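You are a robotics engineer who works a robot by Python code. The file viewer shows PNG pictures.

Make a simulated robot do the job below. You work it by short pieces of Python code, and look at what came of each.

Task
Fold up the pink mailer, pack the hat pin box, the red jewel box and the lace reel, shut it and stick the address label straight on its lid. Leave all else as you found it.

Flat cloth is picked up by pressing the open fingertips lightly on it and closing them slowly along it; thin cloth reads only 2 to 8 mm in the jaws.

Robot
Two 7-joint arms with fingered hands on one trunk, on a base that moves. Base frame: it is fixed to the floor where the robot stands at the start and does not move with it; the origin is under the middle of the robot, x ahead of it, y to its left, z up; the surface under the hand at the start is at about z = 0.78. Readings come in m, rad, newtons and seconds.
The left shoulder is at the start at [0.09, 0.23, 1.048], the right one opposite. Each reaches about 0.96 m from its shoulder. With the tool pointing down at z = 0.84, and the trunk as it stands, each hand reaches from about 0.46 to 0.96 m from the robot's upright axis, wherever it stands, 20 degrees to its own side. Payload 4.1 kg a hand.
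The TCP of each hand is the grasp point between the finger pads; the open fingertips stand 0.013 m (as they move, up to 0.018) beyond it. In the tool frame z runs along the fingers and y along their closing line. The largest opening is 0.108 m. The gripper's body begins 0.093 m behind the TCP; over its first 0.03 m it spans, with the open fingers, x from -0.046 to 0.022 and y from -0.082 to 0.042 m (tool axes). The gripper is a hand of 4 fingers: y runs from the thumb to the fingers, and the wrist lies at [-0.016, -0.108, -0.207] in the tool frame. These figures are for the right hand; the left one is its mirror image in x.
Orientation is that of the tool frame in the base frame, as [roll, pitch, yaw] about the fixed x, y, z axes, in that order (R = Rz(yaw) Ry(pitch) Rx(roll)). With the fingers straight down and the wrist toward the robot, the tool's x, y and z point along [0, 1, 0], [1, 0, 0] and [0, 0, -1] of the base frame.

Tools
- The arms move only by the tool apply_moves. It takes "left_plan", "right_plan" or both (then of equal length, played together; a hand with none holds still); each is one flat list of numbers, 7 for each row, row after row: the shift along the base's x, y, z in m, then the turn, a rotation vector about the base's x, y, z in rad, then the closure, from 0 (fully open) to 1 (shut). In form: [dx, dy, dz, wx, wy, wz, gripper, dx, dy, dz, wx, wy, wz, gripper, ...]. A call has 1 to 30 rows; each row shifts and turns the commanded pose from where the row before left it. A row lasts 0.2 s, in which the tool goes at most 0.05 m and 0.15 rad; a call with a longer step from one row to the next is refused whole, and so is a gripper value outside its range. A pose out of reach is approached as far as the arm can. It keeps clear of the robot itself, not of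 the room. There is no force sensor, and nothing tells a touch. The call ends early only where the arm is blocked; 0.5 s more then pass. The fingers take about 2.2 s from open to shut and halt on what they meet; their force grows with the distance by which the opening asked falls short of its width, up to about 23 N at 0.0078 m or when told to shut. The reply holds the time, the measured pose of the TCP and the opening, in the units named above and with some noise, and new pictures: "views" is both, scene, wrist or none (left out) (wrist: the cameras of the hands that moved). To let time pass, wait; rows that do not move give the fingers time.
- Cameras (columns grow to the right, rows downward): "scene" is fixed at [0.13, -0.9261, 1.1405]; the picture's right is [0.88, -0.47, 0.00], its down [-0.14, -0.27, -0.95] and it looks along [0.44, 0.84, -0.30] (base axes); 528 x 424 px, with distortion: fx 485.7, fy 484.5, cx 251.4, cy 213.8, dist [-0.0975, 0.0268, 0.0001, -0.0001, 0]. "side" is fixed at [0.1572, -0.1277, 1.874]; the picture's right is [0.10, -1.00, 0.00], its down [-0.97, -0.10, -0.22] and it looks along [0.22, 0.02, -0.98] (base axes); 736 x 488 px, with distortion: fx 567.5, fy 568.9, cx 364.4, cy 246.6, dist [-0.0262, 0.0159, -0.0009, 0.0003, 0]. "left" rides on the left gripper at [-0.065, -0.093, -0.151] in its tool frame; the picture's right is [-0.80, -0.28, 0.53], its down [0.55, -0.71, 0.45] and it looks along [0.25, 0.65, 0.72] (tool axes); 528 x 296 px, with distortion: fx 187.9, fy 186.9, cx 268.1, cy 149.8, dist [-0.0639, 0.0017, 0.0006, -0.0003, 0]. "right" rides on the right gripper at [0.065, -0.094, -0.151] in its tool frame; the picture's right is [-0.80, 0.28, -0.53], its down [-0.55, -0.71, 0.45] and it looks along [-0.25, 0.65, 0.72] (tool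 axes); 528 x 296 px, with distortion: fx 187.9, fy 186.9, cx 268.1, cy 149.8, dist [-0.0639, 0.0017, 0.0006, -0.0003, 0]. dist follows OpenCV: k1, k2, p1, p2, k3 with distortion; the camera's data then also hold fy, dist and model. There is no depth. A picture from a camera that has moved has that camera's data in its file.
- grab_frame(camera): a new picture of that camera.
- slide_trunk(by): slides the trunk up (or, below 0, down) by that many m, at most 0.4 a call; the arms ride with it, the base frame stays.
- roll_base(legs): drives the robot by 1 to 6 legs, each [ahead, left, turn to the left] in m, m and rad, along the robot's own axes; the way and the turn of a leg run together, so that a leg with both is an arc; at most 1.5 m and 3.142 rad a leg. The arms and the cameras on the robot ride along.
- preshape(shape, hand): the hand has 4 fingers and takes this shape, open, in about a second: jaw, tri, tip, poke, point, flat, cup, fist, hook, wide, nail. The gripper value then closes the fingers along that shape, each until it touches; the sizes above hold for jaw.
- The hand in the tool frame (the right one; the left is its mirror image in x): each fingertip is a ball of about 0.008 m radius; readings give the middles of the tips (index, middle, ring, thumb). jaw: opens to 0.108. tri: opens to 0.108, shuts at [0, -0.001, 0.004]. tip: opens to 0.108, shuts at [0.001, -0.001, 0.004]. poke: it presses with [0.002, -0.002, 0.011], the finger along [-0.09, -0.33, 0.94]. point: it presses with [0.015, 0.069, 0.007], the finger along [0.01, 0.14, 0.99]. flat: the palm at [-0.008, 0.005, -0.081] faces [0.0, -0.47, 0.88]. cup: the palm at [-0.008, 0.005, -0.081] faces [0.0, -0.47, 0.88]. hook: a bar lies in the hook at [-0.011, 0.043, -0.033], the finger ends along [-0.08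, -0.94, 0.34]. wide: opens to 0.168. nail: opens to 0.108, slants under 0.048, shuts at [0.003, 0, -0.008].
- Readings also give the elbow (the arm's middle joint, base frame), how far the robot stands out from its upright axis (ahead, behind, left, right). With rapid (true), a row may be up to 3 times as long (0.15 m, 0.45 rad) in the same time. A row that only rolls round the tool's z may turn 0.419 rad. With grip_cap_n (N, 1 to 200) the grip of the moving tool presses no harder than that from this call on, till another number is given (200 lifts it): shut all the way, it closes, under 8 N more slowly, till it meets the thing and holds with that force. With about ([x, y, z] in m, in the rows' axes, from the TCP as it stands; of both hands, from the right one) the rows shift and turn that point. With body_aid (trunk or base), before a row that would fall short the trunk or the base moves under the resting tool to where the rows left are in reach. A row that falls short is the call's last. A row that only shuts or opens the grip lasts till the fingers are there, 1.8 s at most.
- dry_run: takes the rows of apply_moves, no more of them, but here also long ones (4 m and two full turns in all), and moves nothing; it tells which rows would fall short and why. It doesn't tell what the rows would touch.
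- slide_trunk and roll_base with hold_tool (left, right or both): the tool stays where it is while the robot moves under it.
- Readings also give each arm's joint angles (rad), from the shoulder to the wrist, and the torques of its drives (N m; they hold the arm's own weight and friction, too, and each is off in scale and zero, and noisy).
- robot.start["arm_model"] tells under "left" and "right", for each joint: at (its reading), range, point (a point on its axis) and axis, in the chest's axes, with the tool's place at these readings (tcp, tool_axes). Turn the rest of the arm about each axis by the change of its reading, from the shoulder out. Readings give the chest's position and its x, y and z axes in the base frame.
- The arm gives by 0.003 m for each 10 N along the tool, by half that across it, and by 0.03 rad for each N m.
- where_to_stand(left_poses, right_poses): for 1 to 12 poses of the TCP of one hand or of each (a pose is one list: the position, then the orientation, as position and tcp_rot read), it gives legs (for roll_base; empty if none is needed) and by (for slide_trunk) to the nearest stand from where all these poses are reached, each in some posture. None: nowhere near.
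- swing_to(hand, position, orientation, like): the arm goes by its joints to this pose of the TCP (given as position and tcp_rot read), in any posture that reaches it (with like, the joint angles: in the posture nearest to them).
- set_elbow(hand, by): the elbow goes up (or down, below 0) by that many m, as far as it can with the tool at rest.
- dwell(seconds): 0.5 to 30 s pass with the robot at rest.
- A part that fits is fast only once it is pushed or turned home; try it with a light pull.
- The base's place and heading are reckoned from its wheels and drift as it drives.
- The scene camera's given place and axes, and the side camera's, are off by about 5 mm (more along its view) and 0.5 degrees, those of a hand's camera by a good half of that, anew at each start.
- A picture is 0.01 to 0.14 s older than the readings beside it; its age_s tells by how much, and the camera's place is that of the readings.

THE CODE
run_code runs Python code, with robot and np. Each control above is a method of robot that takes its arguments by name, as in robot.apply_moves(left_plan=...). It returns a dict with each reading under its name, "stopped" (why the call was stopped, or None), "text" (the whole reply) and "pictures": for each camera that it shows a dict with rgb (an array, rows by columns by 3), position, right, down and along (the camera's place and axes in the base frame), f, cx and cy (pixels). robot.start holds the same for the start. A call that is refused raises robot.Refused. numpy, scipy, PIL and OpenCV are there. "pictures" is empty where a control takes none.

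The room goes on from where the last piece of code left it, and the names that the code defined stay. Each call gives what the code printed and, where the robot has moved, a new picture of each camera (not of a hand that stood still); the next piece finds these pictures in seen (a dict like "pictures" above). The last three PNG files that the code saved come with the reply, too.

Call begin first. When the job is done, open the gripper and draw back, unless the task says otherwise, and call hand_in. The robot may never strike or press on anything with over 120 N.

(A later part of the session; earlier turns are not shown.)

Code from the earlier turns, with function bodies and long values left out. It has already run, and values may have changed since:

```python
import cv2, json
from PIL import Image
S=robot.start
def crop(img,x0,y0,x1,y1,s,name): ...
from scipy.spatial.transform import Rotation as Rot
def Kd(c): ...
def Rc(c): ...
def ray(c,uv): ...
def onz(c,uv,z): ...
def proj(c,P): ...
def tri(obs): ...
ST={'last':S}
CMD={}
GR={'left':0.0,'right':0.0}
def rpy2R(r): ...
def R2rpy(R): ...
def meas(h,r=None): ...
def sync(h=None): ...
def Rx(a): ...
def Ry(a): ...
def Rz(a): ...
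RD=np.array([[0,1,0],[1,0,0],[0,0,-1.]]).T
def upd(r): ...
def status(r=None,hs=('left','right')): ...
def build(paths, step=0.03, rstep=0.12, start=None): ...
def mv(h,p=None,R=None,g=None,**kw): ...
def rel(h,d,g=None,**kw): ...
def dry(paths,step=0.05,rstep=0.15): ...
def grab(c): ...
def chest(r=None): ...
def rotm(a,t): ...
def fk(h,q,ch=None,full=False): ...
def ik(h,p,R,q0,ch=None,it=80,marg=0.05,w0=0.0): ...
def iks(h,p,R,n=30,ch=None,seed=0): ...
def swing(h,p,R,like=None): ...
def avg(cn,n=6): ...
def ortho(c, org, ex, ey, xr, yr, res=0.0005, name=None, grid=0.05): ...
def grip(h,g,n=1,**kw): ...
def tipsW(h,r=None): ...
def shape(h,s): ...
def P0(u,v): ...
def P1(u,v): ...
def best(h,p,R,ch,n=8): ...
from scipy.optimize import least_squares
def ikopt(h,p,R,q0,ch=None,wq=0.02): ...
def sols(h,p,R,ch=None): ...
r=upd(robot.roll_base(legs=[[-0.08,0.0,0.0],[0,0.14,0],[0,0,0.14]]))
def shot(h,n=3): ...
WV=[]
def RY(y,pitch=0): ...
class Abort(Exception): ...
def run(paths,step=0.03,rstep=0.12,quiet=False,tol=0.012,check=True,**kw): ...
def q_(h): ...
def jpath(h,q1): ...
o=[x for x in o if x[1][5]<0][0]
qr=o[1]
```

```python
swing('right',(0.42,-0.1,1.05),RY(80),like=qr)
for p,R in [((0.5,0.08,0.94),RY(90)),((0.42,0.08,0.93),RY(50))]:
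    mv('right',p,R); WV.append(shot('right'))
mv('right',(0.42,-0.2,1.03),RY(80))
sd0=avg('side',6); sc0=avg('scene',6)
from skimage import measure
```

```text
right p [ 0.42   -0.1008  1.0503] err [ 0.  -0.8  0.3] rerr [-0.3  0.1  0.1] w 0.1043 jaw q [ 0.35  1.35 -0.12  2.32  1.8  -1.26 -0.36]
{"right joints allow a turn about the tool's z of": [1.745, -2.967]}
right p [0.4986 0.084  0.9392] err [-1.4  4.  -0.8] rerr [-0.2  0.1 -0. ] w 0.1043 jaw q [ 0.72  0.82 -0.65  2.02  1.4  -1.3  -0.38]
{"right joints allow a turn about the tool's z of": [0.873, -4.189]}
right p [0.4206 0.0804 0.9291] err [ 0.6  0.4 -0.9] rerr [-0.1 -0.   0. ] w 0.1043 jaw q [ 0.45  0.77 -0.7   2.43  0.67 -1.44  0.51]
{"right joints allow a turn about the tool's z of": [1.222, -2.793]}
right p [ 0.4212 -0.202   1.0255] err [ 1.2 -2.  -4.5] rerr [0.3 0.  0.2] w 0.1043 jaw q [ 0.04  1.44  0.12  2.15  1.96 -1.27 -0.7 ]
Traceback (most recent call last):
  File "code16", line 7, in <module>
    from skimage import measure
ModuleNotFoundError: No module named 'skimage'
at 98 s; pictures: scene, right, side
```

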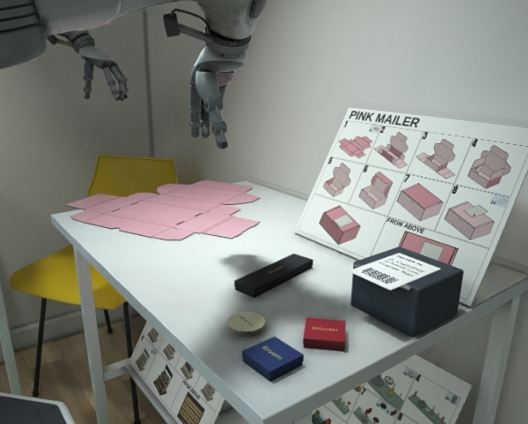

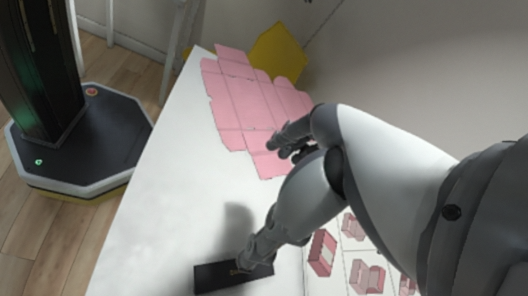

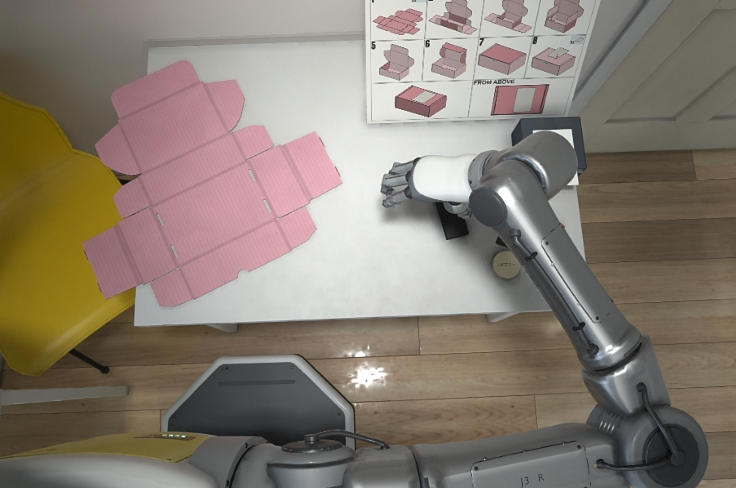

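```python
from scipy.ndimage import map_coordinates
DIM=dict(xf=-0.142,ye=0.169,xe0=0.073,xe1=0.124,ys=0.258,xs=0.063,yl=0.160,xt=0.343,yt=0.092,xl0=0.202,xl1=0.246,xl2=0.269)
def outline(D):
    # straight outer edges (a,b,outward normal) for Y>0, mirrored
    E=[((D['xf'],0.018),(D['xf'],0.10),(-1,0)),
       ((-0.078,D['ye']),(-0.12,D['ye']),(0,1)),((0.078,D['ye']),(0.12,D['ye']),(0,1)),
       ((-0.016,D['ys']),(0.016,D['ys']),(0,1)),
       ((D['xs']+0.002,0.195),(D['xs'],0.252),(1,0)),((-D['xs']-0.002,0.195),(-D['xs'],0.252),(-1,0)),
       ((0.205,D['yl']),(0.242,D['yl']),(0,1)),
       ((D['xt'],0.0),(D['xt'],0.072),(1,0)),((0.283,D['yt']),(0.322,D['yt']),(0,1)),
       ((D['xl1']+0.002,0.155),(D['xl2']-0.002,0.104),(0.94,0.35))]
    P=[];N=[]
    for a,b,n in E:
        for s in (1,-1):
            for t in np.linspace(0,1,7):
                p=np.array(a)*(1-t)+np.array(b)*t
                P.append((p[0],s*p[1],0)); N.append((n[0],s*n[1],0))
    return np.array(P),np.array(N,float)
def pinkness(rgb):
    f=rgb.astype(float); return (f[...,0]*0.7+f[...,2]*0.3-f[...,1])
def corrected(c,d,frame):
    # d: 6 vector (shift, rotvec) in 'frame' axes
    c2=dict(c); dR=Rot.from_rotvec(frame@d[3:]).as_matrix()
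    R=Rc(c)@dR.T
    c2['position']=np.array(c['position'])+frame@d[:3]; c2['right'],c2['down'],c2['along']=R
    return c2
def edge_meas(c,P,N,rng,pk=None):
    pk=pinkness(c['rgb']) if pk is None else pk
    uv=proj(c,P); T=np.cross(N,[0,0,1.]) if N.shape[1]==3 else None
    t=proj(c,P+T*0.001)-uv; t/=np.linalg.norm(t,axis=1,keepdims=True)
    n=np.c_[t[:,1],-t[:,0]]; n*=np.sign(((proj(c,P+N*0.001)-uv)*n).sum(1))[:,None]
    s=np.arange(-rng,rng+.01,0.25); out=[]
    H,W=pk.shape
    for i in range(len(P)):
        q=uv[i]+s[:,None]*n[i]
        if q[:,0].min()<1 or q[:,1].min()<1 or q[:,0].max()>W-2 or q[:,1].max()>H-2: continue
        v=np.mean([map_coordinates(pk,[q[:,1]+k*t[i,1],q[:,0]+k*t[i,0]],order=1) for k in (-1,0,1)],0)
        hi=v[:4].mean(); lo=v[-4:].mean()
        if hi<18 or lo>hi*0.35: continue
        m=(hi+lo)/2; j=np.where((v[:-1]>=m)&(v[1:]<m))[0]
        if len(j)!=1: continue
        j=j[0]; ss=s[j]+0.25*(v[j]-m)/(v[j]-v[j+1])
        out.append((i,uv[i]+ss*n[i],n[i]))
    return out
keys=list(DIM); fitk=['xf','ye','ys','xs','yl','xt','yt','xl1','xl2']
allv=[('side',sd0),('scene',sc0)]+[(v['hand'],v) for v in WV]
off={'side':4,'scene':10,'left':16,'right':22}
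def cam_of(x,k,c): return corrected(c,x[off[k]:off[k]+6],Rc(c).T)
def model(x):
    D=dict(DIM); D.update(zip(fitk,x[28:]))
    P,N=outline(D); R=Rz(np.degrees(x[2])); return P@R.T+[x[0],x[1],x[3]],N@R.T
x=np.r_[0.444,0.206,np.radians(33),0.782,np.zeros(24),[DIM[k] for k in fitk]]
sig=np.r_[[0.008]*3,[0.012]*3,[0.008]*3,[0.012]*3,[0.003]*3,[0.006]*3,[0.003]*3,[0.006]*3]
for rng in (9,7,5,4,4):
    P,N=model(x); M=[edge_meas(cam_of(x,k,c),P,N,rng if k!='scene' else min(rng,6)) for k,c in allv]
    def res(x,split=False):
        P,N=model(x); o=[]
        for (k,c),m in zip(allv,M):
            if not m: o.append(np.zeros(0)); continue
            idx=[a[0] for a in m]; o.append(((proj(cam_of(x,k,c),P[idx])-np.array([a[1] for a in m]))*np.array([a[2] for a in m])).sum(1))
        if split: return o
        return np.r_[np.concatenate(o),x[4:28]/sig*1.0]
    s=least_squares(res,x,loss='soft_l1',f_scale=0.6,x_scale=0.01); x=s.x
print(x[:4],np.degrees(x[2])); print(dict(zip(fitk,x[28:].round(4))))
for k in off: print(k,x[off[k]:off[k]+3]*1000,np.degrees(x[off[k]+3:off[k]+6]))
print([(k,len(r),round(float(np.sqrt(np.mean(r**2))),2)) for (k,c),r in zip(allv,res(x,True)) if len(r)])
ps=[np.array(robot.dwell(seconds=0.5)['right_position']) for i in range(6)]; print(np.array(ps))
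```

```text
[0.4429 0.2027 0.5725 0.7842] 32.79928892695128
{'xf': np.float64(-0.1424), 'ye': np.float64(0.1704), 'ys': np.float64(0.2602), 'xs': np.float64(0.0642), 'yl': np.float64(0.1613), 'xt': np.float64(0.344), 'yt': np.float64(0.0927), 'xl1': np.float64(0.2486), 'xl2': np.float64(0.2708)}
side [ -1.2473  -0.6107 -10.9184] [-0.1679  0.2956  0.2611]
scene [-12.6019  -2.8569  -2.4249] [-0.0161  0.0255  0.1106]
left [-3.8591  2.7193 -2.3374] [0.0887 0.0808 0.1709]
right [ 5.4957 -3.1426 -0.5549] [-0.0746 -0.17    0.1584]
[('side', 140, 0.1), ('scene', 117, 0.19), ('left', 140, 0.38), ('left', 104, 0.28), ('left', 104, 0.28), ('left', 112, 0.22), ('left', 110, 0.25), ('right', 87, 0.17), ('right', 139, 0.31), ('right', 122, 0.36), ('right', 130, 0.34), ('right', 140, 0.15), ('right', 75, 0.5), ('right', 94, 0.36)]
[[ 0.4213 -0.2017  1.0256]
 [ 0.4212 -0.2017  1.0256]
 [ 0.4212 -0.2016  1.0256]
 [ 0.4212 -0.2016  1.0256]
 [ 0.4212 -0.2016  1.0256]
 [ 0.4212 -0.2016  1.0256]]
at 101 s; pictures: scene, side
```

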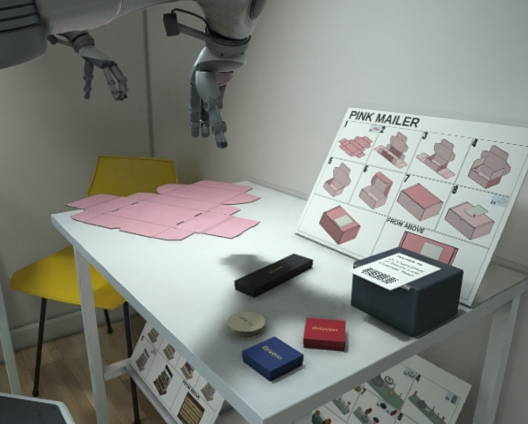

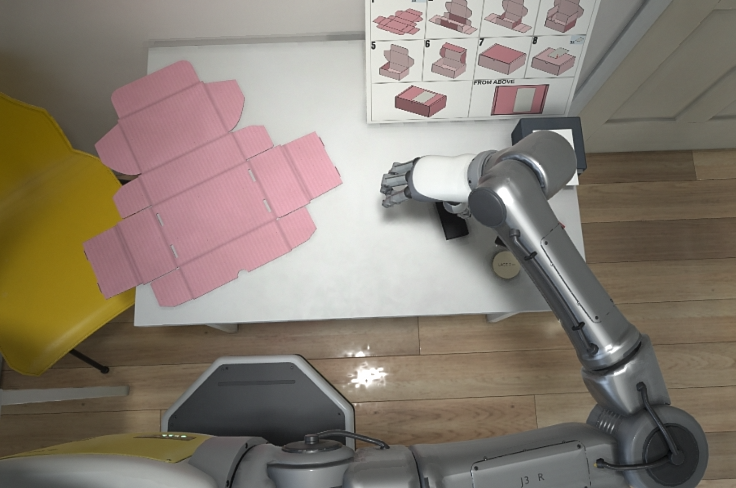

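```python
XC=x.copy()
def cam(k,n=1,c=None):
    c=c or (avg(k,n) if n>1 else grab(k)); return corrected(c,XC[off[k]:off[k]+6],Rc(c).T)
BOX=dict(x=XC[0],y=XC[1],th=np.degrees(XC[2]),z=0.7835)
def BF(B=None):
    B=B or BOX; return np.array([B['x'],B['y'],B['z']]),Rz(B['th'])
def W(p,B=None):
    o,R=BF(B); return np.array(p,float)@R.T+o
def L(p,B=None):
    o,R=BF(B); return (np.array(p,float)-o)@R
c=cam('side',c=sd0); o,R=BF()
im=ortho(c,o,R[:,0],R[:,1],(-0.16,0.36),(-0.28,0.28),grid=0).astype(float).mean(2)
from scipy.signal import find_peaks
from scipy.ndimage import gaussian_filter1d as gf
def prof(axis,a,b):
    if axis==0:
        v=im[:,int((0.28-b)/.0005):int((0.28-a)/.0005)].mean(1); co=0.36-np.arange(len(v))*.0005
    else:
        v=im[int((0.36-b)/.0005):int((0.36-a)/.0005)].mean(0); co=0.28-np.arange(len(v))*.0005
    pk,_=find_peaks(-v,prominence=5); return co[pk].round(4)
print('X creases',prof(0,0.02,0.08))
for a,b in [(-0.015,0.015),(-0.13,-0.08),(0.08,0.13),(0.19,0.25)]: print((a,b),prof(1,a,b))
# close view of side wall from a wrist picture
v=cam('left',c=WV[3]); ortho(v,o,R[:,0],R[:,1],(-0.16,0.16),(0.05,0.28),res=0.00025,name='a.png',grid=0.02)
```

```text
X creases [ 0.277   0.142   0.0695 -0.069  -0.142 ]
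(-0.015, 0.015) [ 0.189   0.1815  0.1085 -0.0125 -0.02   -0.0355 -0.059  -0.109  -0.134  -0.1645 -0.172  -0.1815 -0.1885 -0.1995 -0.2075 -0.215  -0.223 ]
(-0.13, -0.08) [ 0.2285  0.1685  0.1055  0.021  -0.0485 -0.1055 -0.1685]
(0.08, 0.13) [ 0.1055 -0.1045 -0.1415 -0.157 ]
(0.19, 0.25) [ 0.097 -0.097]
at 101 s; pictures: a.png
```

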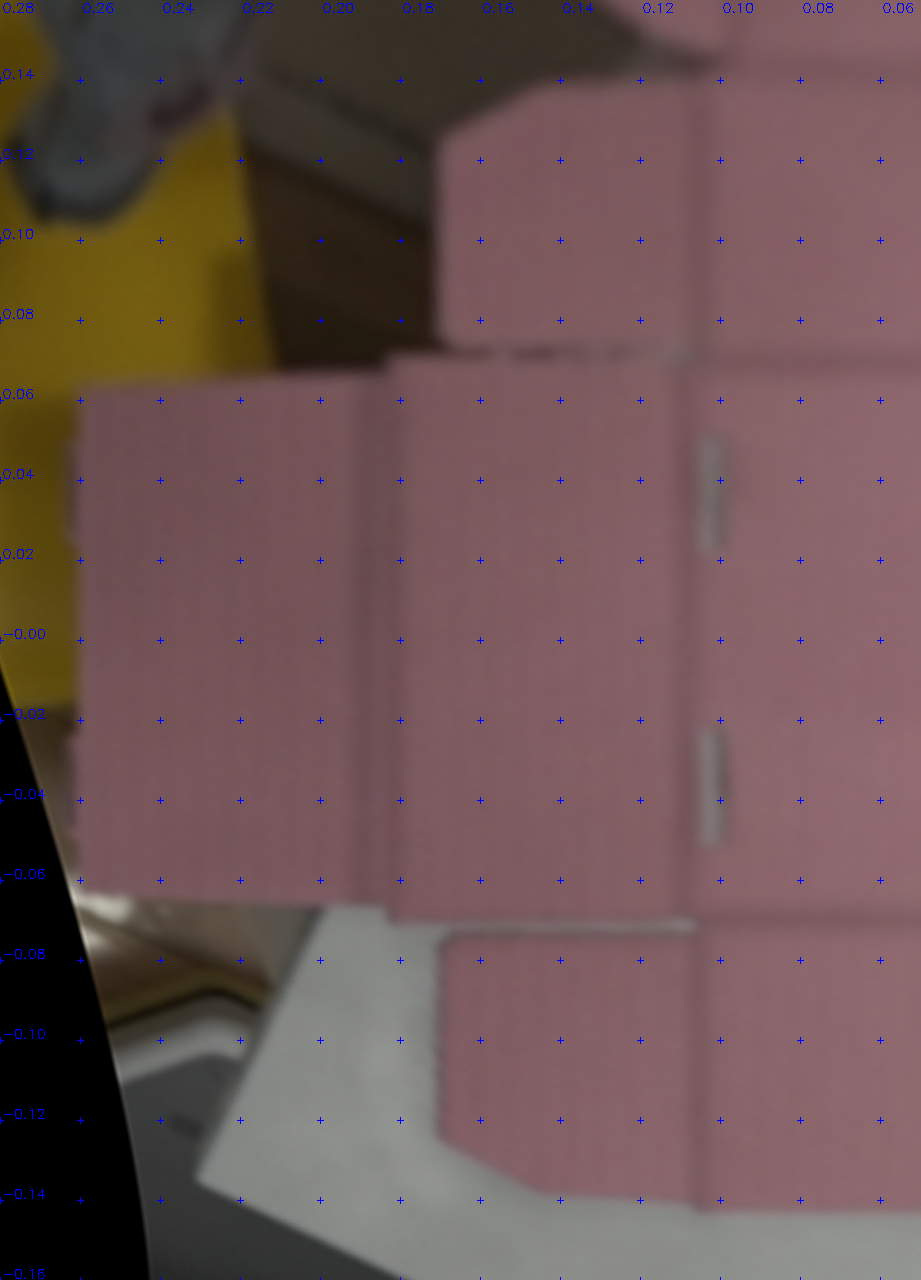

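```python
A_=0.0693;B_=0.1087;H_=0.073;YE=0.1053;YL=0.097;LL=0.1345
ANG={k:0. for k in ['front','back','lid','tuck','eFL','eFR','eBL','eBR','fL','fR','sL','sR','pL','pR','iL','iR']}
def hinge(pt,ax,deg):
    R=rotm(np.array(ax,float),np.radians(deg)); pt=np.array(pt,float); T=np.eye(4); T[:3,:3]=R; T[:3,3]=pt-R@pt; return T
def frames(A=None):
    A={**ANG,**(A or {})}; T={'base':np.eye(4)}
    T['front']=hinge((-A_,0,0),(0,1,0),A['front']); T['back']=hinge((A_,0,0),(0,-1,0),A['back'])
    T['lid']=T['back']@hinge((A_+H_,0,0),(0,-1,0),A['lid']); T['tuck']=T['lid']@hinge((A_+H_+LL,0,0),(0,-1,0),A['tuck'])
    for n,s in (('L',1),('R',-1)):
        T['eF'+n]=T['front']@hinge((0,s*YE,0),(s,0,0),A['eF'+n]); T['eB'+n]=T['back']@hinge((0,s*YE,0),(s,0,0),A['eB'+n])
        T['f'+n]=T['lid']@hinge((0,s*YL,0),(s,0,0),A['f'+n])
        T['s'+n]=hinge((0,s*B_,0),(s,0,0),A['s'+n]); T['p'+n]=T['s'+n]@hinge((0,s*0.1815,0),(s,0,0),A['p'+n]); T['i'+n]=T['p'+n]@hinge((0,s*0.189,0),(s,0,0),A['i'+n])
    return T
POLY={'base':[(-A_,-B_),(A_,-B_),(A_,B_),(-A_,B_)],'front':[(-A_,-YE),(-A_,YE),(-0.1424,YE),(-0.1424,0.011),(-0.132,0),(-0.1424,-0.011),(-0.1424,-YE)],
 'back':[(A_,-YE),(A_+H_,-YE),(A_+H_,YE),(A_,YE)],'lid':[(A_+H_,-YL),(0.277,-YL),(0.277,YL),(A_+H_,YL)],
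 'tuck':[(0.277,-0.0925),(0.329,-0.0925),(0.340,-0.088),(0.344,-0.078),(0.344,0.078),(0.340,0.088),(0.329,0.0925),(0.277,0.0925)]}
for n,s in (('L',1),('R',-1)):
    e=[(0.073,YE),(0.073,0.170),(0.125,0.170),(0.138,0.145),(0.141,YE)]
    POLY['eB'+n]=[(a,s*b) for a,b in e]; POLY['eF'+n]=[(-a,s*b) for a,b in e]
    POLY['f'+n]=[(a,s*b) for a,b in [(0.145,YL),(0.148,0.112),(0.160,0.131),(0.18,0.148),(0.202,0.161),(0.247,0.161),(0.272,YL)]]
    POLY['s'+n]=[(a,s*b) for a,b in [(-0.0705,B_),(-0.0705,0.1815),(0.0705,0.1815),(0.0705,B_)]]
    POLY['p'+n]=[(a,s*b) for a,b in [(-0.0665,0.1815),(-0.0665,0.189),(0.0665,0.189),(0.0665,0.1815)]]
    POLY['i'+n]=[(a,s*b) for a,b in [(-0.0665,0.189),(-0.064,0.26),(-0.049,0.26),(-0.048,0.263),(-0.025,0.263),(-0.024,0.26),(0.024,0.26),(0.025,0.263),(0.048,0.263),(0.049,0.26),(0.064,0.26),(0.0665,0.189)]]
def panel_pts(k,T,pts=None):
    P=np.array(POLY[k] if pts is None else pts,float)
    if P.shape[1]==2: P=np.c_[P,np.zeros(len(P))]
    return P@T[k][:3,:3].T+T[k][:3,3]
def dense(P,n=6):
    return np.concatenate([P[i]+(P[(i+1)%len(P)]-P[i])*np.linspace(0,1,n,endpoint=False)[:,None] for i in range(len(P))])
def view(c,center=None,rad=0.2,size=700,A=None,only=None,B=None,tips=True,gamma=0.8,extra=None,model=True,box=None):
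    center=W((0,0,0.03),B) if center is None else np.array(center,float)
    if box is None:
        uv=proj(c,center)[0]; d=abs((center-c['position'])@Rc(c)[2]); r=min(rad*c['f']/d,200)
        x0,y0=uv[0]-r,uv[1]-r; s=size/(2*r); wh=(size,size)
    else:
        x0,y0,x1,y1=box; s=size/(y1-y0); wh=(int((x1-x0)*s),size)
    M=np.array([[s,0,-x0*s],[0,s,-y0*s]])
    im=cv2.warpAffine(c['rgb'],M,wh,flags=cv2.INTER_CUBIC)
    im=np.ascontiguousarray((255*(im/255.)**gamma).astype(np.uint8))
    def px(P): return ((proj(c,P)-[x0,y0])*s*16).round().astype(np.int32)
    def vis(P):
        q=(np.array(P).reshape(-1,3)-c['position'])@Rc(c).T; return (q[:,2]>0.02)&(np.hypot(q[:,0],q[:,1])<2.1*q[:,2])
    if model:
        T=frames(A)
        for k in (only or POLY):
            P=W(dense(panel_pts(k,T)),B); p=px(P); v=vis(P)
            for i in range(len(P)):
                j=(i+1)%len(P)
                if v[i] and v[j]: cv2.line(im,tuple(int(a) for a in p[i]),tuple(int(a) for a in p[j]),(0,255,0),1,cv2.LINE_AA,4)
    if tips:
        for h in ('left','right'):
            P=tipsW(h)
            for p,v in zip(px(P),vis(P)):
                if v: cv2.circle(im,tuple(int(a) for a in p),32,(255,255,0),-1,cv2.LINE_AA,4)
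    if extra is not None:
        for p in px(extra): cv2.circle(im,tuple(int(a) for a in p),32,(0,0,255),-1,cv2.LINE_AA,4)
    return im
def save(ims,name='a.png'):
    Image.fromarray(np.hstack(ims)).save(name)
def settle(h,n=2,tol=0.0007):
    for i in range(n):
        p,R=meas(h); e=CMD[h][0]-p; rv=Rot.from_matrix(CMD[h][1]@R.T).as_rotvec()
        if np.linalg.norm(e)<tol and np.linalg.norm(rv)<0.006: break
        if np.linalg.norm(e)>0.012: raise Abort('large error')
        upd(robot.apply_moves(**{h+'_plan':[float(v) for v in list(e)+list(rv)+[GR[h]]]}))
def tipT(h,i=0): return np.array(ST['last'][h+'_fingertips'][i])
def tq(h): return np.array(ST['last'][h+'_joint torques'])
import re
_src=run
def run(paths,step=0.03,rstep=0.12,quiet=False,tol=0.012,check=True,**kw):
    rows,poses=build(paths,step,rstep)
    hs=list(rows); N=len(rows[hs[0]])
    for a in range(0,N,30):
        args={h+'_plan':[float(x) for row in rows[h][a:a+30] for x in row] for h in hs}
        if check:
            d=robot.dry_run(**args)
            if 'fall short' in d['text']: raise Abort('DRY (chunk %d): '%a+d['text'][:700])
        r=upd(robot.apply_moves(**args,**kw))
        b=min(N,a+30)-1
        for h in hs:
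            CMD[h]=(poses[h][b][0],poses[h][b][1]); GR[h]=float(min(1,max(0,poses[h][b][2])))
        bad=r.get('stopped')
        extra=[k for k in r if k not in S and k!='pictures' and 'allow a turn' not in k]
        if extra: print({k:r[k] for k in extra})
        for h in hs:
            p,R=meas(h,r)
            if np.linalg.norm(p-CMD[h][0])>tol or Rot.from_matrix(R@CMD[h][1].T).magnitude()>0.07: bad=bad or 'off target'
        if bad:
            print(r['text'][:300]); status(r,hs)
            for h in hs: sync(h)
            raise Abort(str(bad))
    if not quiet: status(r,hs)
    return True
shape('right','poke'); shape('left','flat')
print(ST['last']['right_fingertips'],ST['last']['left_fingertips'])
POKE={'right':tipT('right').copy()}
Rr=RY(85)
tgt=W((0.105,-0.005,0.008))
mv('right',tgt+[0,-0.03,0.08]-Rr@POKE['right'],Rr)
mv('right',tgt+[0,0,0.012]-Rr@POKE['right'],Rr); settle('right'); status(hs=['right'])
for i in range(9):
    rel('right',(0,0,-0.002),quiet=True,check=False)
    p,R=meas('right'); print(i,'cmd z %.4f meas %.4f'%(CMD['right'][0][2],p[2]),'tip bottom %.4f'%(tipsW('right')[0][2]-0.008),tipT('right'),tq('right'))
    if np.linalg.norm(tipT('right')-POKE['right'])>0.0025: break
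```

```text
[[0.0031, 0.0012, 0.003], [-0.0097, -0.0043, -0.051], [-0.0261, -0.0069, -0.0599], [0.0063, -0.0034, -0.0432]] [[-0.0119, 0.1012, -0.023], [0.0126, 0.1151, -0.0205], [0.0348, 0.1045, -0.0262], [-0.0148, 0.0527, -0.0299]]
right p [0.5367 0.2241 0.8704] err [-0.2  0.2 -4.1] rerr [-0.1  0.  -0. ] w 0.0 poke q [ 0.82  0.48 -0.83  1.7   1.13 -1.2  -0.29]
right p [0.5401 0.256  0.807 ] err [3.2 2.1 0.5] rerr [-0.1  0.2  0. ] w 0.0 poke q [ 0.8   0.38 -0.89  1.53  1.07 -1.1  -0.36]
right p [0.5373 0.2546 0.8056] err [ 0.4  0.7 -0.9] rerr [ 0.2 -0.1 -0.1] w 0.0 poke q [ 0.79  0.38 -0.89  1.54  1.06 -1.09 -0.36]
0 cmd z 0.8045 meas 0.8025 tip bottom 0.7915 [0.0031 0.0012 0.003 ] [21.07  1.28  6.62  4.61 -0.75  0.64  0.2 ]
1 cmd z 0.8025 meas 0.8018 tip bottom 0.7908 [0.0031 0.0012 0.003 ] [20.97  1.23  7.06  5.07 -0.67  0.69  0.11]
2 cmd z 0.8005 meas 0.7985 tip bottom 0.7875 [0.0031 0.0012 0.003 ] [21.2   1.39  6.74  4.62 -0.68  0.63  0.1 ]
3 cmd z 0.7985 meas 0.7968 tip bottom 0.7858 [0.0031 0.0012 0.003 ] [21.13  2.52  7.03  5.35 -0.67  0.58  0.14]
4 cmd z 0.7965 meas 0.7969 tip bottom 0.7859 [0.0031 0.0012 0.003 ] [21.12  1.28  6.49  5.08 -0.66  0.67  0.08]
5 cmd z 0.7945 meas 0.7949 tip bottom 0.7839 [0.0031 0.0012 0.003 ] [20.34  1.23  5.81  4.37 -0.67  0.31  0.1 ]
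6 cmd z 0.7925 meas 0.7948 tip bottom 0.7841 [ 0.0031 -0.0002  0.0027] [18.66  2.43  5.02  4.65 -0.22 -0.11  0.24]
7 cmd z 0.7905 meas 0.7941 tip bottom 0.7833 [ 0.0035 -0.0011  0.0028] [17.73  3.23  4.77  2.16 -0.81 -0.41  0.04]
8 cmd z 0.7885 meas 0.7936 tip bottom 0.7838 [ 0.0034 -0.0022  0.0018] [16.37  2.8   3.21  1.82 -0.65 -0.69 -0.06]
at 115 s; pictures: scene, right, left, side
```

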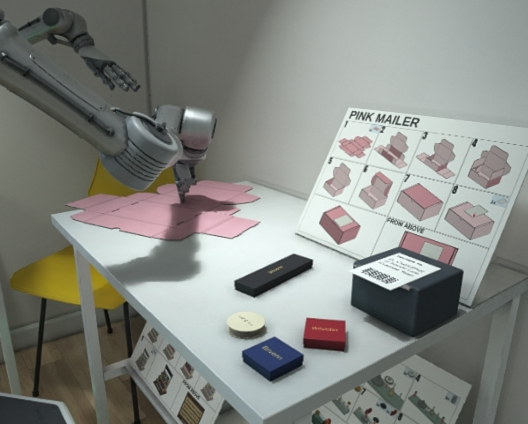

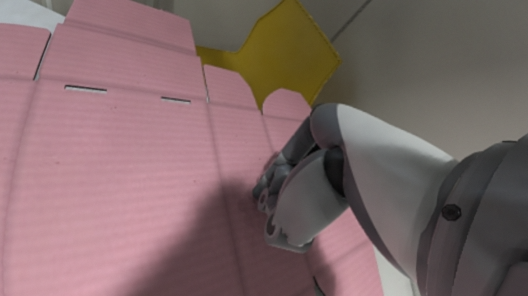

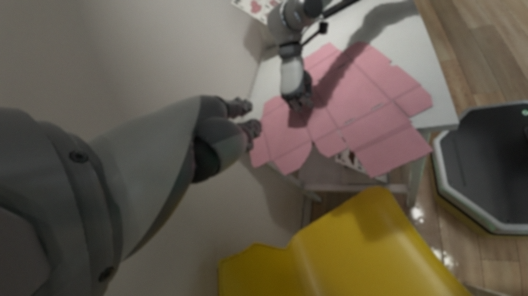

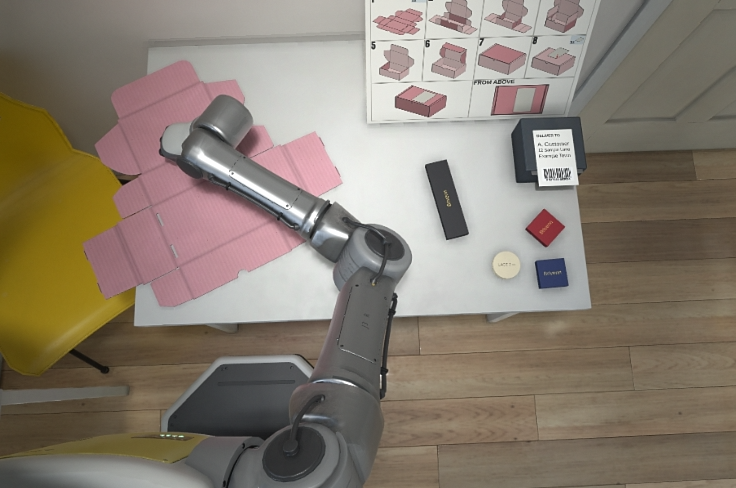

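```python
def tipto(h,P,R,t): return np.array(P)-R@t
FL=np.array([0.0126,0.1151,-0.0205])
Rl=RY(BOX['th']-90)
run({'left':[(tipto('left',W((0.119,0.21,0.08)),Rl,FL),Rl),(tipto('left',W((0.119,0.20,-0.03)),Rl,FL),Rl)]})
settle('left')
print(L(tipsW('left')))
save([view(cam('side'),W((0.1,0.13,0)),0.15),view(cam('left'),box=(150,0,528,296))])
```

```text
left p [0.3583 0.5252 0.7348] err [-3.4  0.   1.8] rerr [0.1 0.1 0.3] w 0.0002 flat q [ 0.09  0.92 -0.44  1.91  1.24 -1.   -0.68]
[[ 0.0945  0.2143 -0.0274]
 [ 0.1191  0.2005 -0.0297]
 [ 0.1412  0.2113 -0.024 ]
 [ 0.0913  0.2629 -0.0209]]
at 120 s; pictures: scene, left, side, a.png
```

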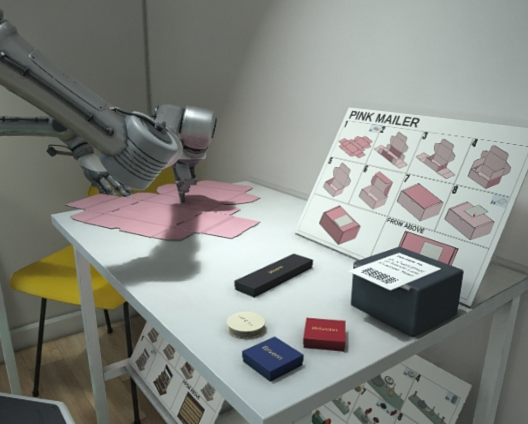

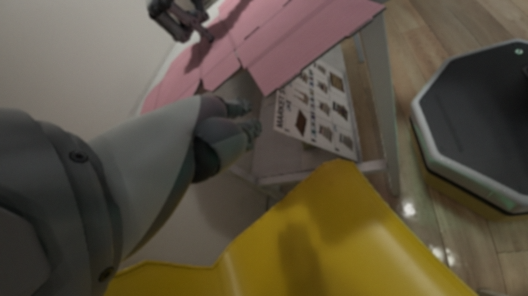

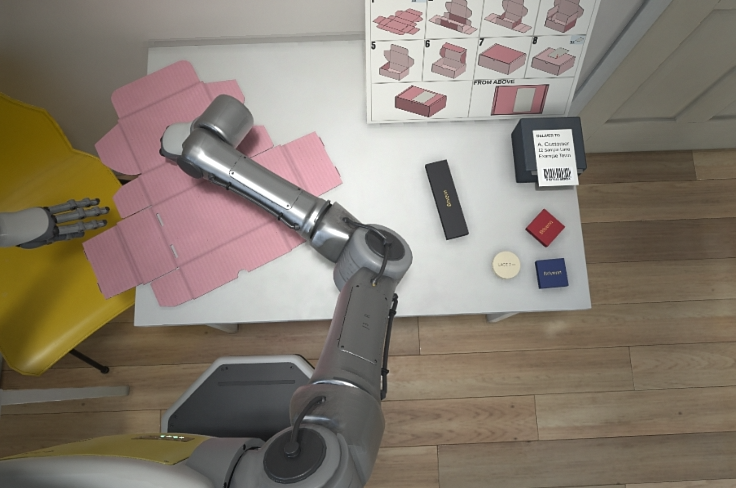

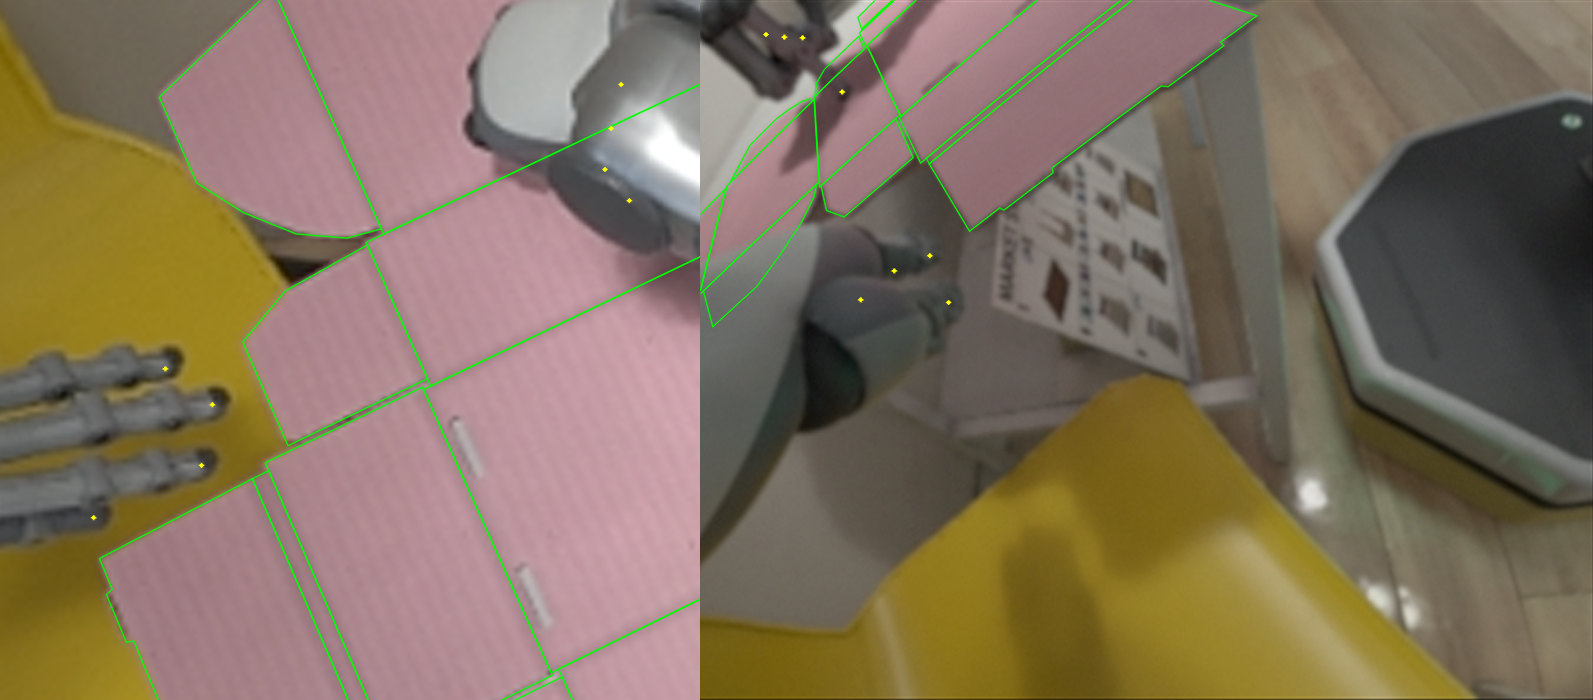

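```python
def arcL(X,y0,r,angs,z0=0,s=1): return [(X,s*(y0+r*np.cos(np.radians(a))),z0+r*np.sin(np.radians(a))) for a in angs]
def follow(h,pts,R,t,step=0.012,local=True,**kw):
    return run({h:[(tipto(h,W(p) if local else p,R,t),R) for p in pts]},step=step,**kw)
def fit_angle(cs,k,A=None,rng=range(-10,181,2),pan=None):
    # score: pink inside edge vs outside; returns the best angles
    sc=[]
    pks=[cv2.GaussianBlur(c['rgb'].astype(np.float32),(0,0),0.6) for c in cs]
    gs=[(np.dstack([cv2.Sobel(p[...,i],cv2.CV_32F,1,0) for i in range(3)]),np.dstack([cv2.Sobel(p[...,i],cv2.CV_32F,0,1) for i in range(3)])) for p in pks]
    for a in rng:
        T=frames({**(A or {}),k:a}); s=[]
        for c,(gx,gy) in zip(cs,gs):
            tot=[]
            for kk in (pan or [k]):
                P=W(dense(panel_pts(kk,T),10)); uv=proj(c,P); t=np.roll(uv,-1,0)-uv; ln=np.linalg.norm(t,axis=1); t/=ln[:,None]+1e-9
                m=uv+t*ln[:,None]/2
                g=sum((map_coordinates(gx[...,i],[m[:,1],m[:,0]],order=1)*t[:,1]-map_coordinates(gy[...,i],[m[:,1],m[:,0]],order=1)*t[:,0])**2 for i in range(3))**0.5
                tot.append(np.minimum(g,120).mean())
            s.append(np.mean(tot))
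        sc.append(s)
    sc=np.array(sc); rng=np.array(list(rng))
    return int(rng[sc.sum(1).argmax()]),rng[sc.argmax(0)]
t0=tq('left')
follow('left',[(0.117,0.158,-0.03)]+arcL(0.117,YE,0.05,[-15,0,15,30,45,60]),Rl,FL)
print(L(tipsW('left')),tipT('left',1),tq('left')-t0)
c1=[cam('side'),cam('left')]; a=fit_angle(c1,'eBL'); print(a)
i1=[view(c1[0],W((0.1,0.13,0)),0.1,450,{'eBL':a[0]},['eBL']),view(c1[1],size=450,box=(150,0,400,200),A={'eBL':a[0]},only=['eBL'])]
follow('left',[(0.117,0.16,0.03),(0.117,0.2,0.0)],Rl,FL)
upd(robot.dwell(seconds=1))
c1=[cam('side'),cam('left')]; a=fit_angle(c1,'eBL'); print(a)
i2=[view(c1[0],W((0.1,0.13,0)),0.1,450,{'eBL':a[0]},['eBL']),view(c1[1],size=450,box=(150,0,400,200),A={'eBL':a[0]},only=['eBL'])]
Image.fromarray(np.vstack([np.hstack(i1),np.hstack(i2)])).save('a.png')
```

```text
left p [0.3977 0.4646 0.8074] err [-0.1 -0.9  1.1] rerr [-0.1 -0.3  0.2] w 0.0002 flat q [ 0.23  0.87 -0.46  2.05  1.16 -1.13 -0.44]
[[0.0923 0.1436 0.0473]
 [0.1153 0.131  0.0451]
 [0.139  0.1404 0.0507]
 [0.0892 0.1921 0.054 ]] [ 0.0111  0.1138 -0.0206] [ 2.76 -1.26  0.62 -0.06  0.25  0.54 -0.05]
(74, array([ 74, 160]))
left p [0.3611 0.5239 0.764 ] err [ 1.1 -0.2  1. ] rerr [-0.3 -0.5  0.2] w 0.0002 flat q [ 0.1   0.95 -0.41  1.98  1.26 -1.03 -0.63]
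(40, array([44, 40]))
at 127 s; pictures: scene, left, side, a.png
```

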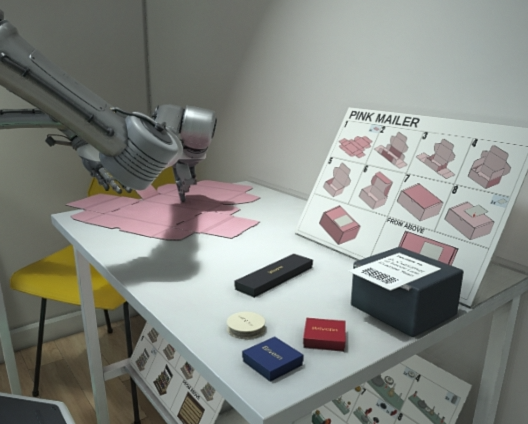

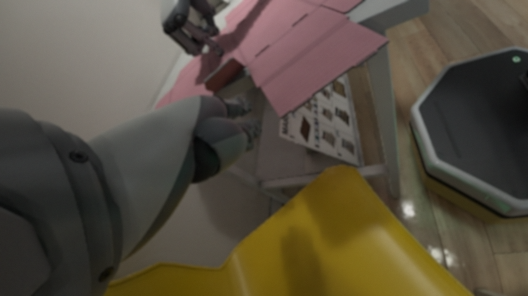

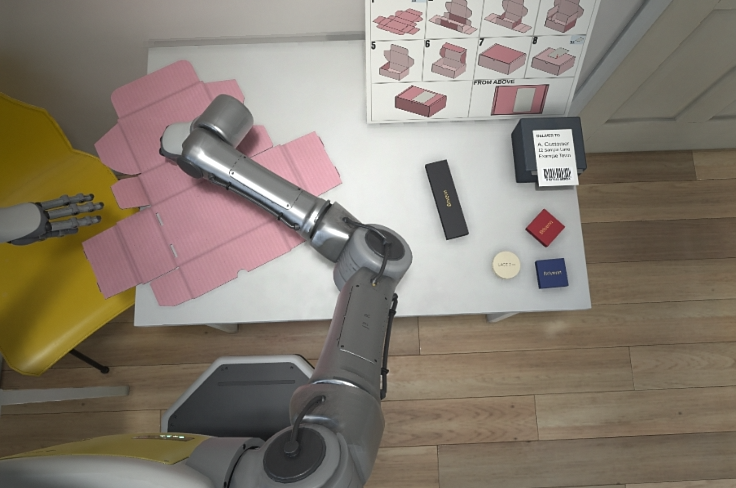

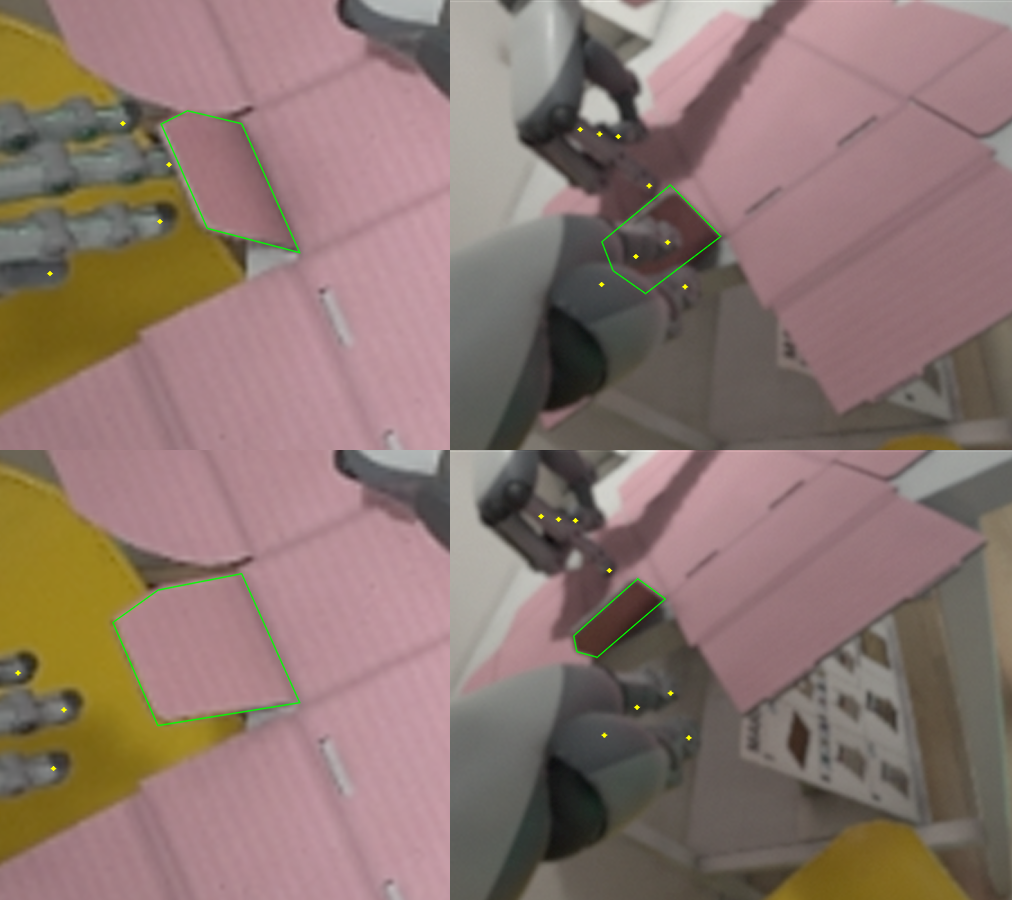

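```python
ims=[]
for top in (95,118):
    angs=list(np.arange(30,top,15))+[top]
    follow('left',arcL(0.112,YE,0.052,angs),Rl,FL,quiet=True)
    tp=L(tipsW('left'))[1]; est=np.degrees(np.arctan2(tp[2],tp[1]-YE)); print('tip angle',est,tipT('left',1))
    c1=[cam('side')]; a=fit_angle(c1,'eBL',rng=range(80,170,2)); print('held',a)
    ims.append(view(c1[0],W((0.1,0.11,0.02)),0.08,400,{'eBL':a[0]},['eBL']))
    follow('left',arcL(0.112,YE,0.052,[x for x in angs[::-1] if x>40])+[(0.112,0.19,0.04)],Rl,FL,quiet=True,step=0.02)
    upd(robot.dwell(seconds=1))
    c1=[cam('side'),cam('left')]; a=fit_angle(c1,'eBL',rng=range(30,130,2)); print('free',a)
    ims.append(view(c1[0],W((0.1,0.11,0.02)),0.08,400,{'eBL':a[0]},['eBL']))
save(ims)
upd(robot.dwell(seconds=20))
c1=[cam('side'),cam('left')]; a=fit_angle(c1,'eBL',rng=range(30,130,1)); print('after 20 s',a)
```

```text
tip angle 95.6773206383812 [ 0.0122  0.1157 -0.0209]
held (100, array([100]))
free (62, array([64, 62]))
tip angle 118.10500794164689 [ 0.0113  0.1149 -0.0205]
held (122, array([122]))
free (84, array([82, 86]))
after 20 s (84, array([82, 87]))
at 160 s; pictures: scene, left, side, a.png
```

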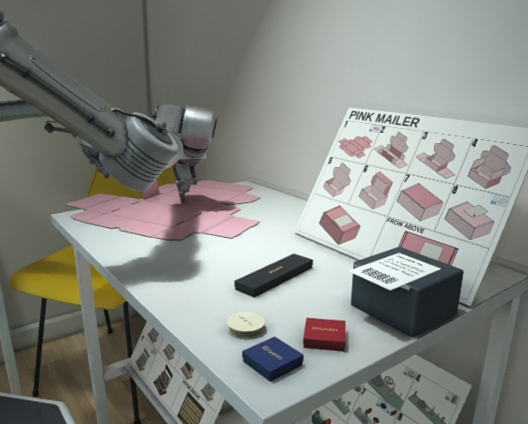

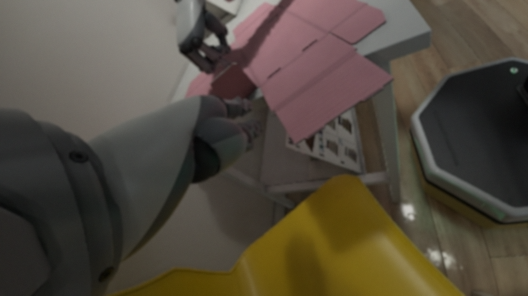

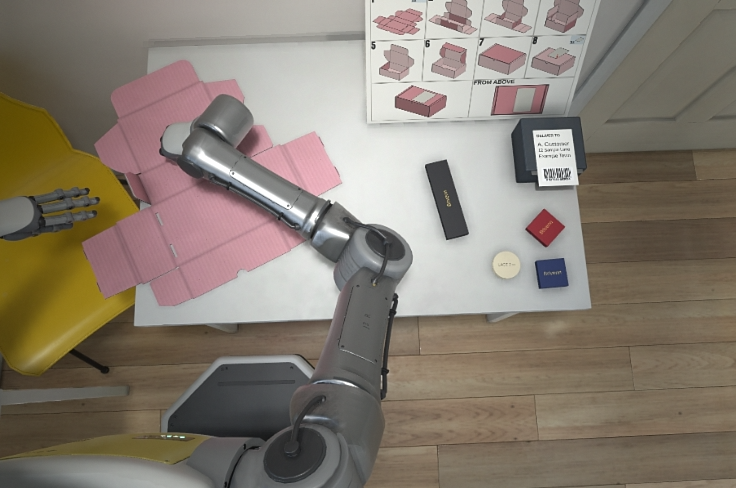

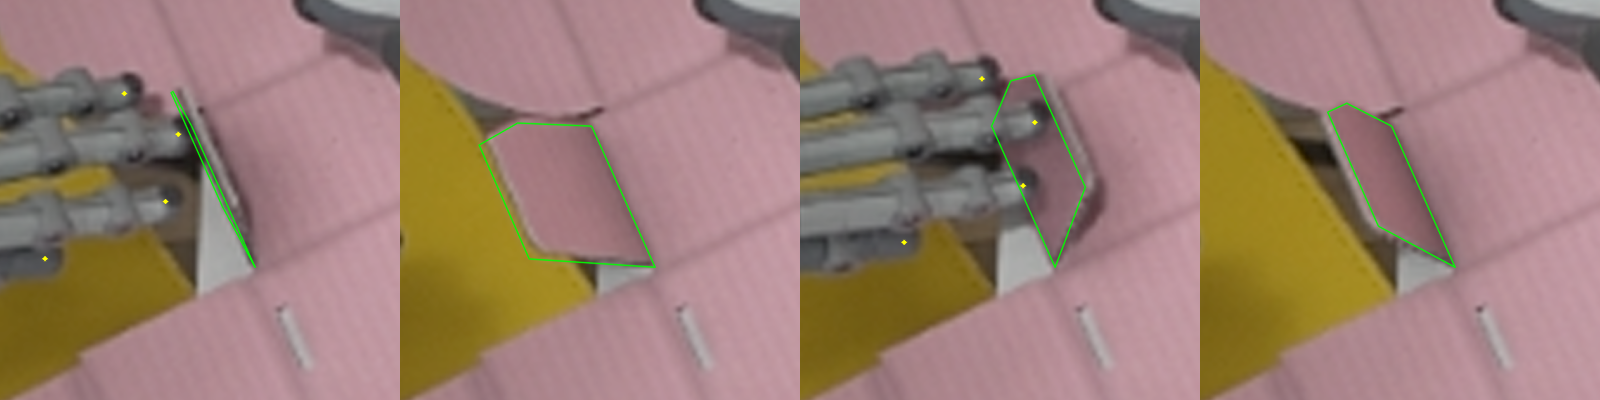

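```python
follow('left',[(0.115,0.18,0.105),(0.112,0.085,0.105)],Rl,FL,step=0.03,quiet=True)
follow('left',[(0.112,0.083,0.062)]+arcL(0.115,YE,0.053,[100,85,70,55,40,25,10,-5,-15]),Rl,FL)
c1=[cam('side'),cam('left')]; a=fit_angle(c1,'eBL',rng=range(-50,40,2)); print('held',a, L(tipsW('left'))[1])
ims=[view(c1[1],size=450,box=(150,0,400,200),A={'eBL':a[0]},only=['eBL'])]
follow('left',[(0.117,0.16,0.04),(0.117,0.21,0.04),(0.119,0.21,0.0)],Rl,FL,quiet=True,step=0.02)
c1=[cam('side'),cam('left')]; a=fit_angle(c1,'eBL',rng=range(-30,70,1)); print('free',a)
ims+=[view(c1[0],W((0.1,0.13,0)),0.1,450,{'eBL':a[0]}),view(c1[1],size=450,box=(150,0,400,200),A={'eBL':a[0]},only=['eBL'])]
save(ims)
```

```text
left p [0.3845 0.4864 0.7534] err [ 2.6 -0.   4.1] rerr [-1.5 -1.4  0.4] w 0.0002 flat q [ 0.16  0.87 -0.48  1.95  1.19 -1.01 -0.58]
held (-2, array([-2,  8])) [ 0.1162  0.1532 -0.0016]
free (11, array([19, 11]))
at 168 s; pictures: scene, left, side, a.png
```

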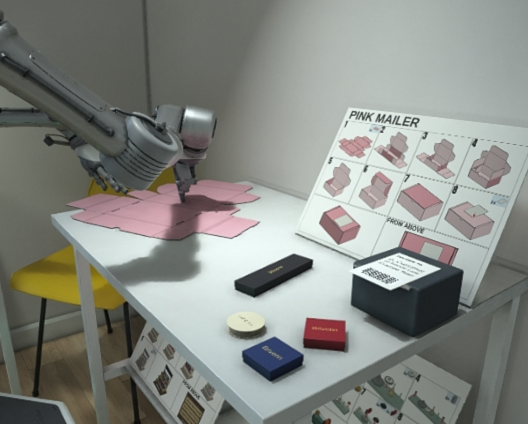

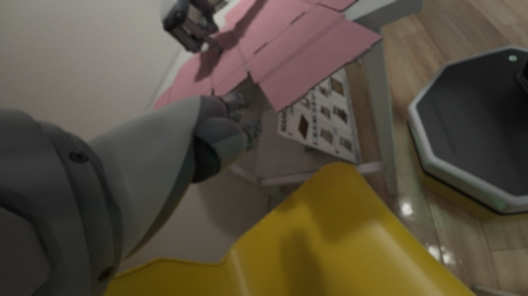

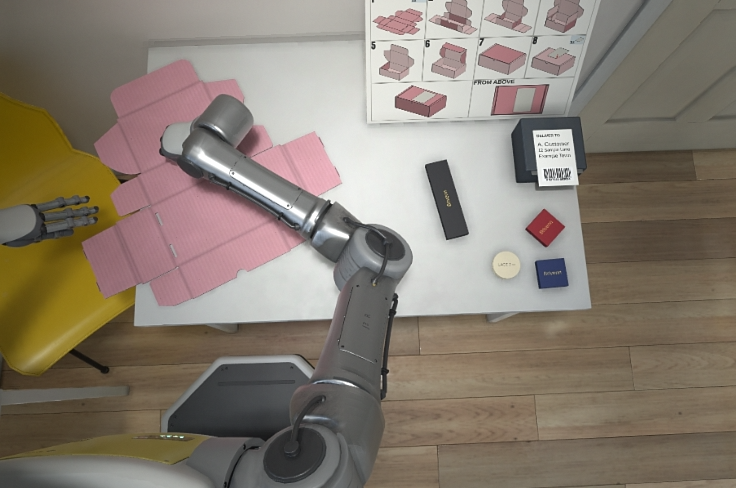

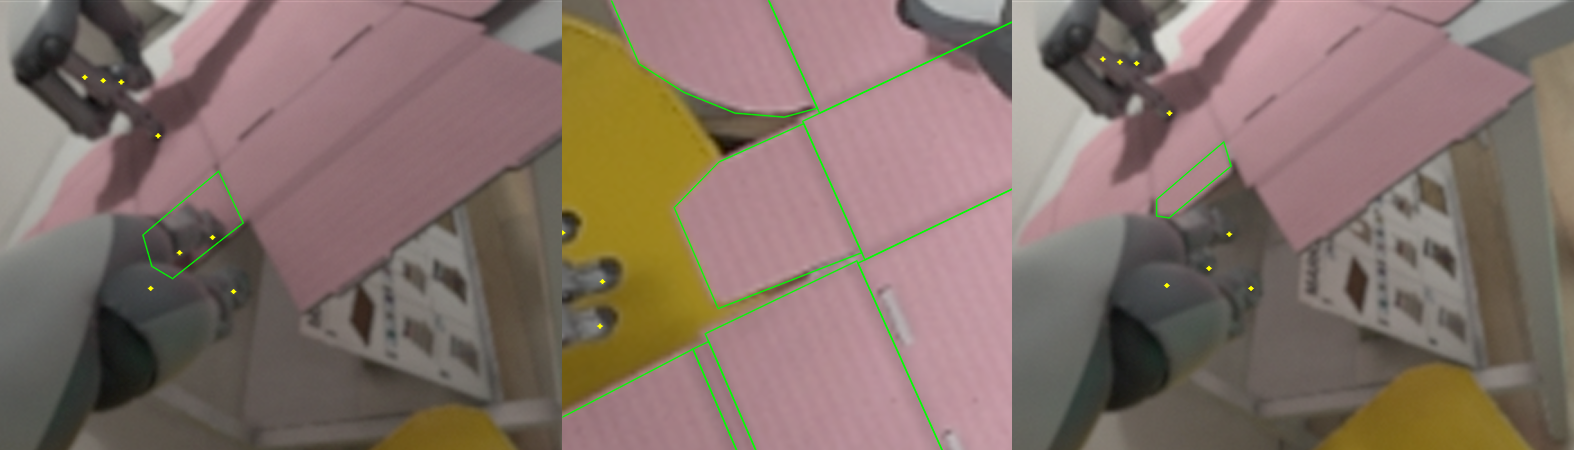

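```python
ANG['eBL']=12
POKE['right']=np.array([0.0031,0.0012,0.003]); POKE['left']=np.array([-0.0031,0.0012,0.003])
def press(h,depth=0.005,t=None,z=0.784):
    t=POKE[h] if t is None else t
    p,R=CMD[h]; pm,Rm=meas(h); tipz=(pm+Rm@t)[2]-0.008
    rel(h,(0,0,z-depth-tipz),step=0.005,quiet=True)
    print('pin',h,'tip local',L(tipsW(h)[0]),'bend',((tipT(h)-t)*1000).round(1),'zerr',round((meas(h)[0][2]-CMD[h][0][2])*1000,1))
def pin(h,xy,R,depth=0.005,lift=0.04,hover=None):
    t=POKE[h]; tgt=W((xy[0],xy[1],0.0085)); hover=lift if hover is None else hover
    run({h:[(CMD[h][0]+[0,0,lift],None),(tgt+[0,0,hover]-R@t,R),(tgt+[0,0,0.01]-R@t,R)]},quiet=True)
    settle(h); press(h,depth)
pin('right',(0.0,0.122),Rr)
follow('left',[(0.119,0.30,0.0),(0.10,0.31,-0.03),(0.005,0.30,-0.03)],Rl,FL,step=0.03)
follow('left',[(0.005,0.245,-0.03)]+arcL(0.005,0.185,0.055,[-15,0,15,30,45,60,70]),Rl,FL)
print(L(tipsW('left')))
c1=[cam('side'),cam('left')]
ims=[view(c1[0],W((0.0,0.17,0)),0.12,500,{'pL':42,'iL':42}),view(c1[1],size=500,box=(150,0,400,200),model=False)]
follow('left',[(0.005,0.25,0.02),(0.005,0.29,0.0)],Rl,FL,step=0.02,quiet=True)
c1=[cam('side'),cam('scene')]
ims+=[view(c1[1],W((0.0,0.17,0)),0.12,500,{'pL':15,'iL':15},['pL','iL'])]
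save(ims)
```

```text
pin right tip local [-0.0013  0.1203  0.0068] bend [-0.4 -2.8  0.2] zerr 2.3
left p [0.2123 0.5436 0.7313] err [ 0.6 -3.9 -1.7] rerr [-0.2 -0.2  0.3] w 0.0002 flat q [-0.32  1.07 -0.3   2.17  1.25 -0.84 -0.76]
left p [0.2639 0.4662 0.8148] err [ 0.1 -0.4  0.1] rerr [-0.1 -0.1  0.3] w 0.1038 flat q [-0.13  1.   -0.35  2.38  1.07 -1.07 -0.38]
[[-0.0209  0.2146  0.0591]
 [ 0.004   0.2085  0.047 ]
 [ 0.0272  0.2118  0.0584]
 [-0.0223  0.2658  0.0613]]
at 181 s; pictures: scene, right, left, side, a.png
```

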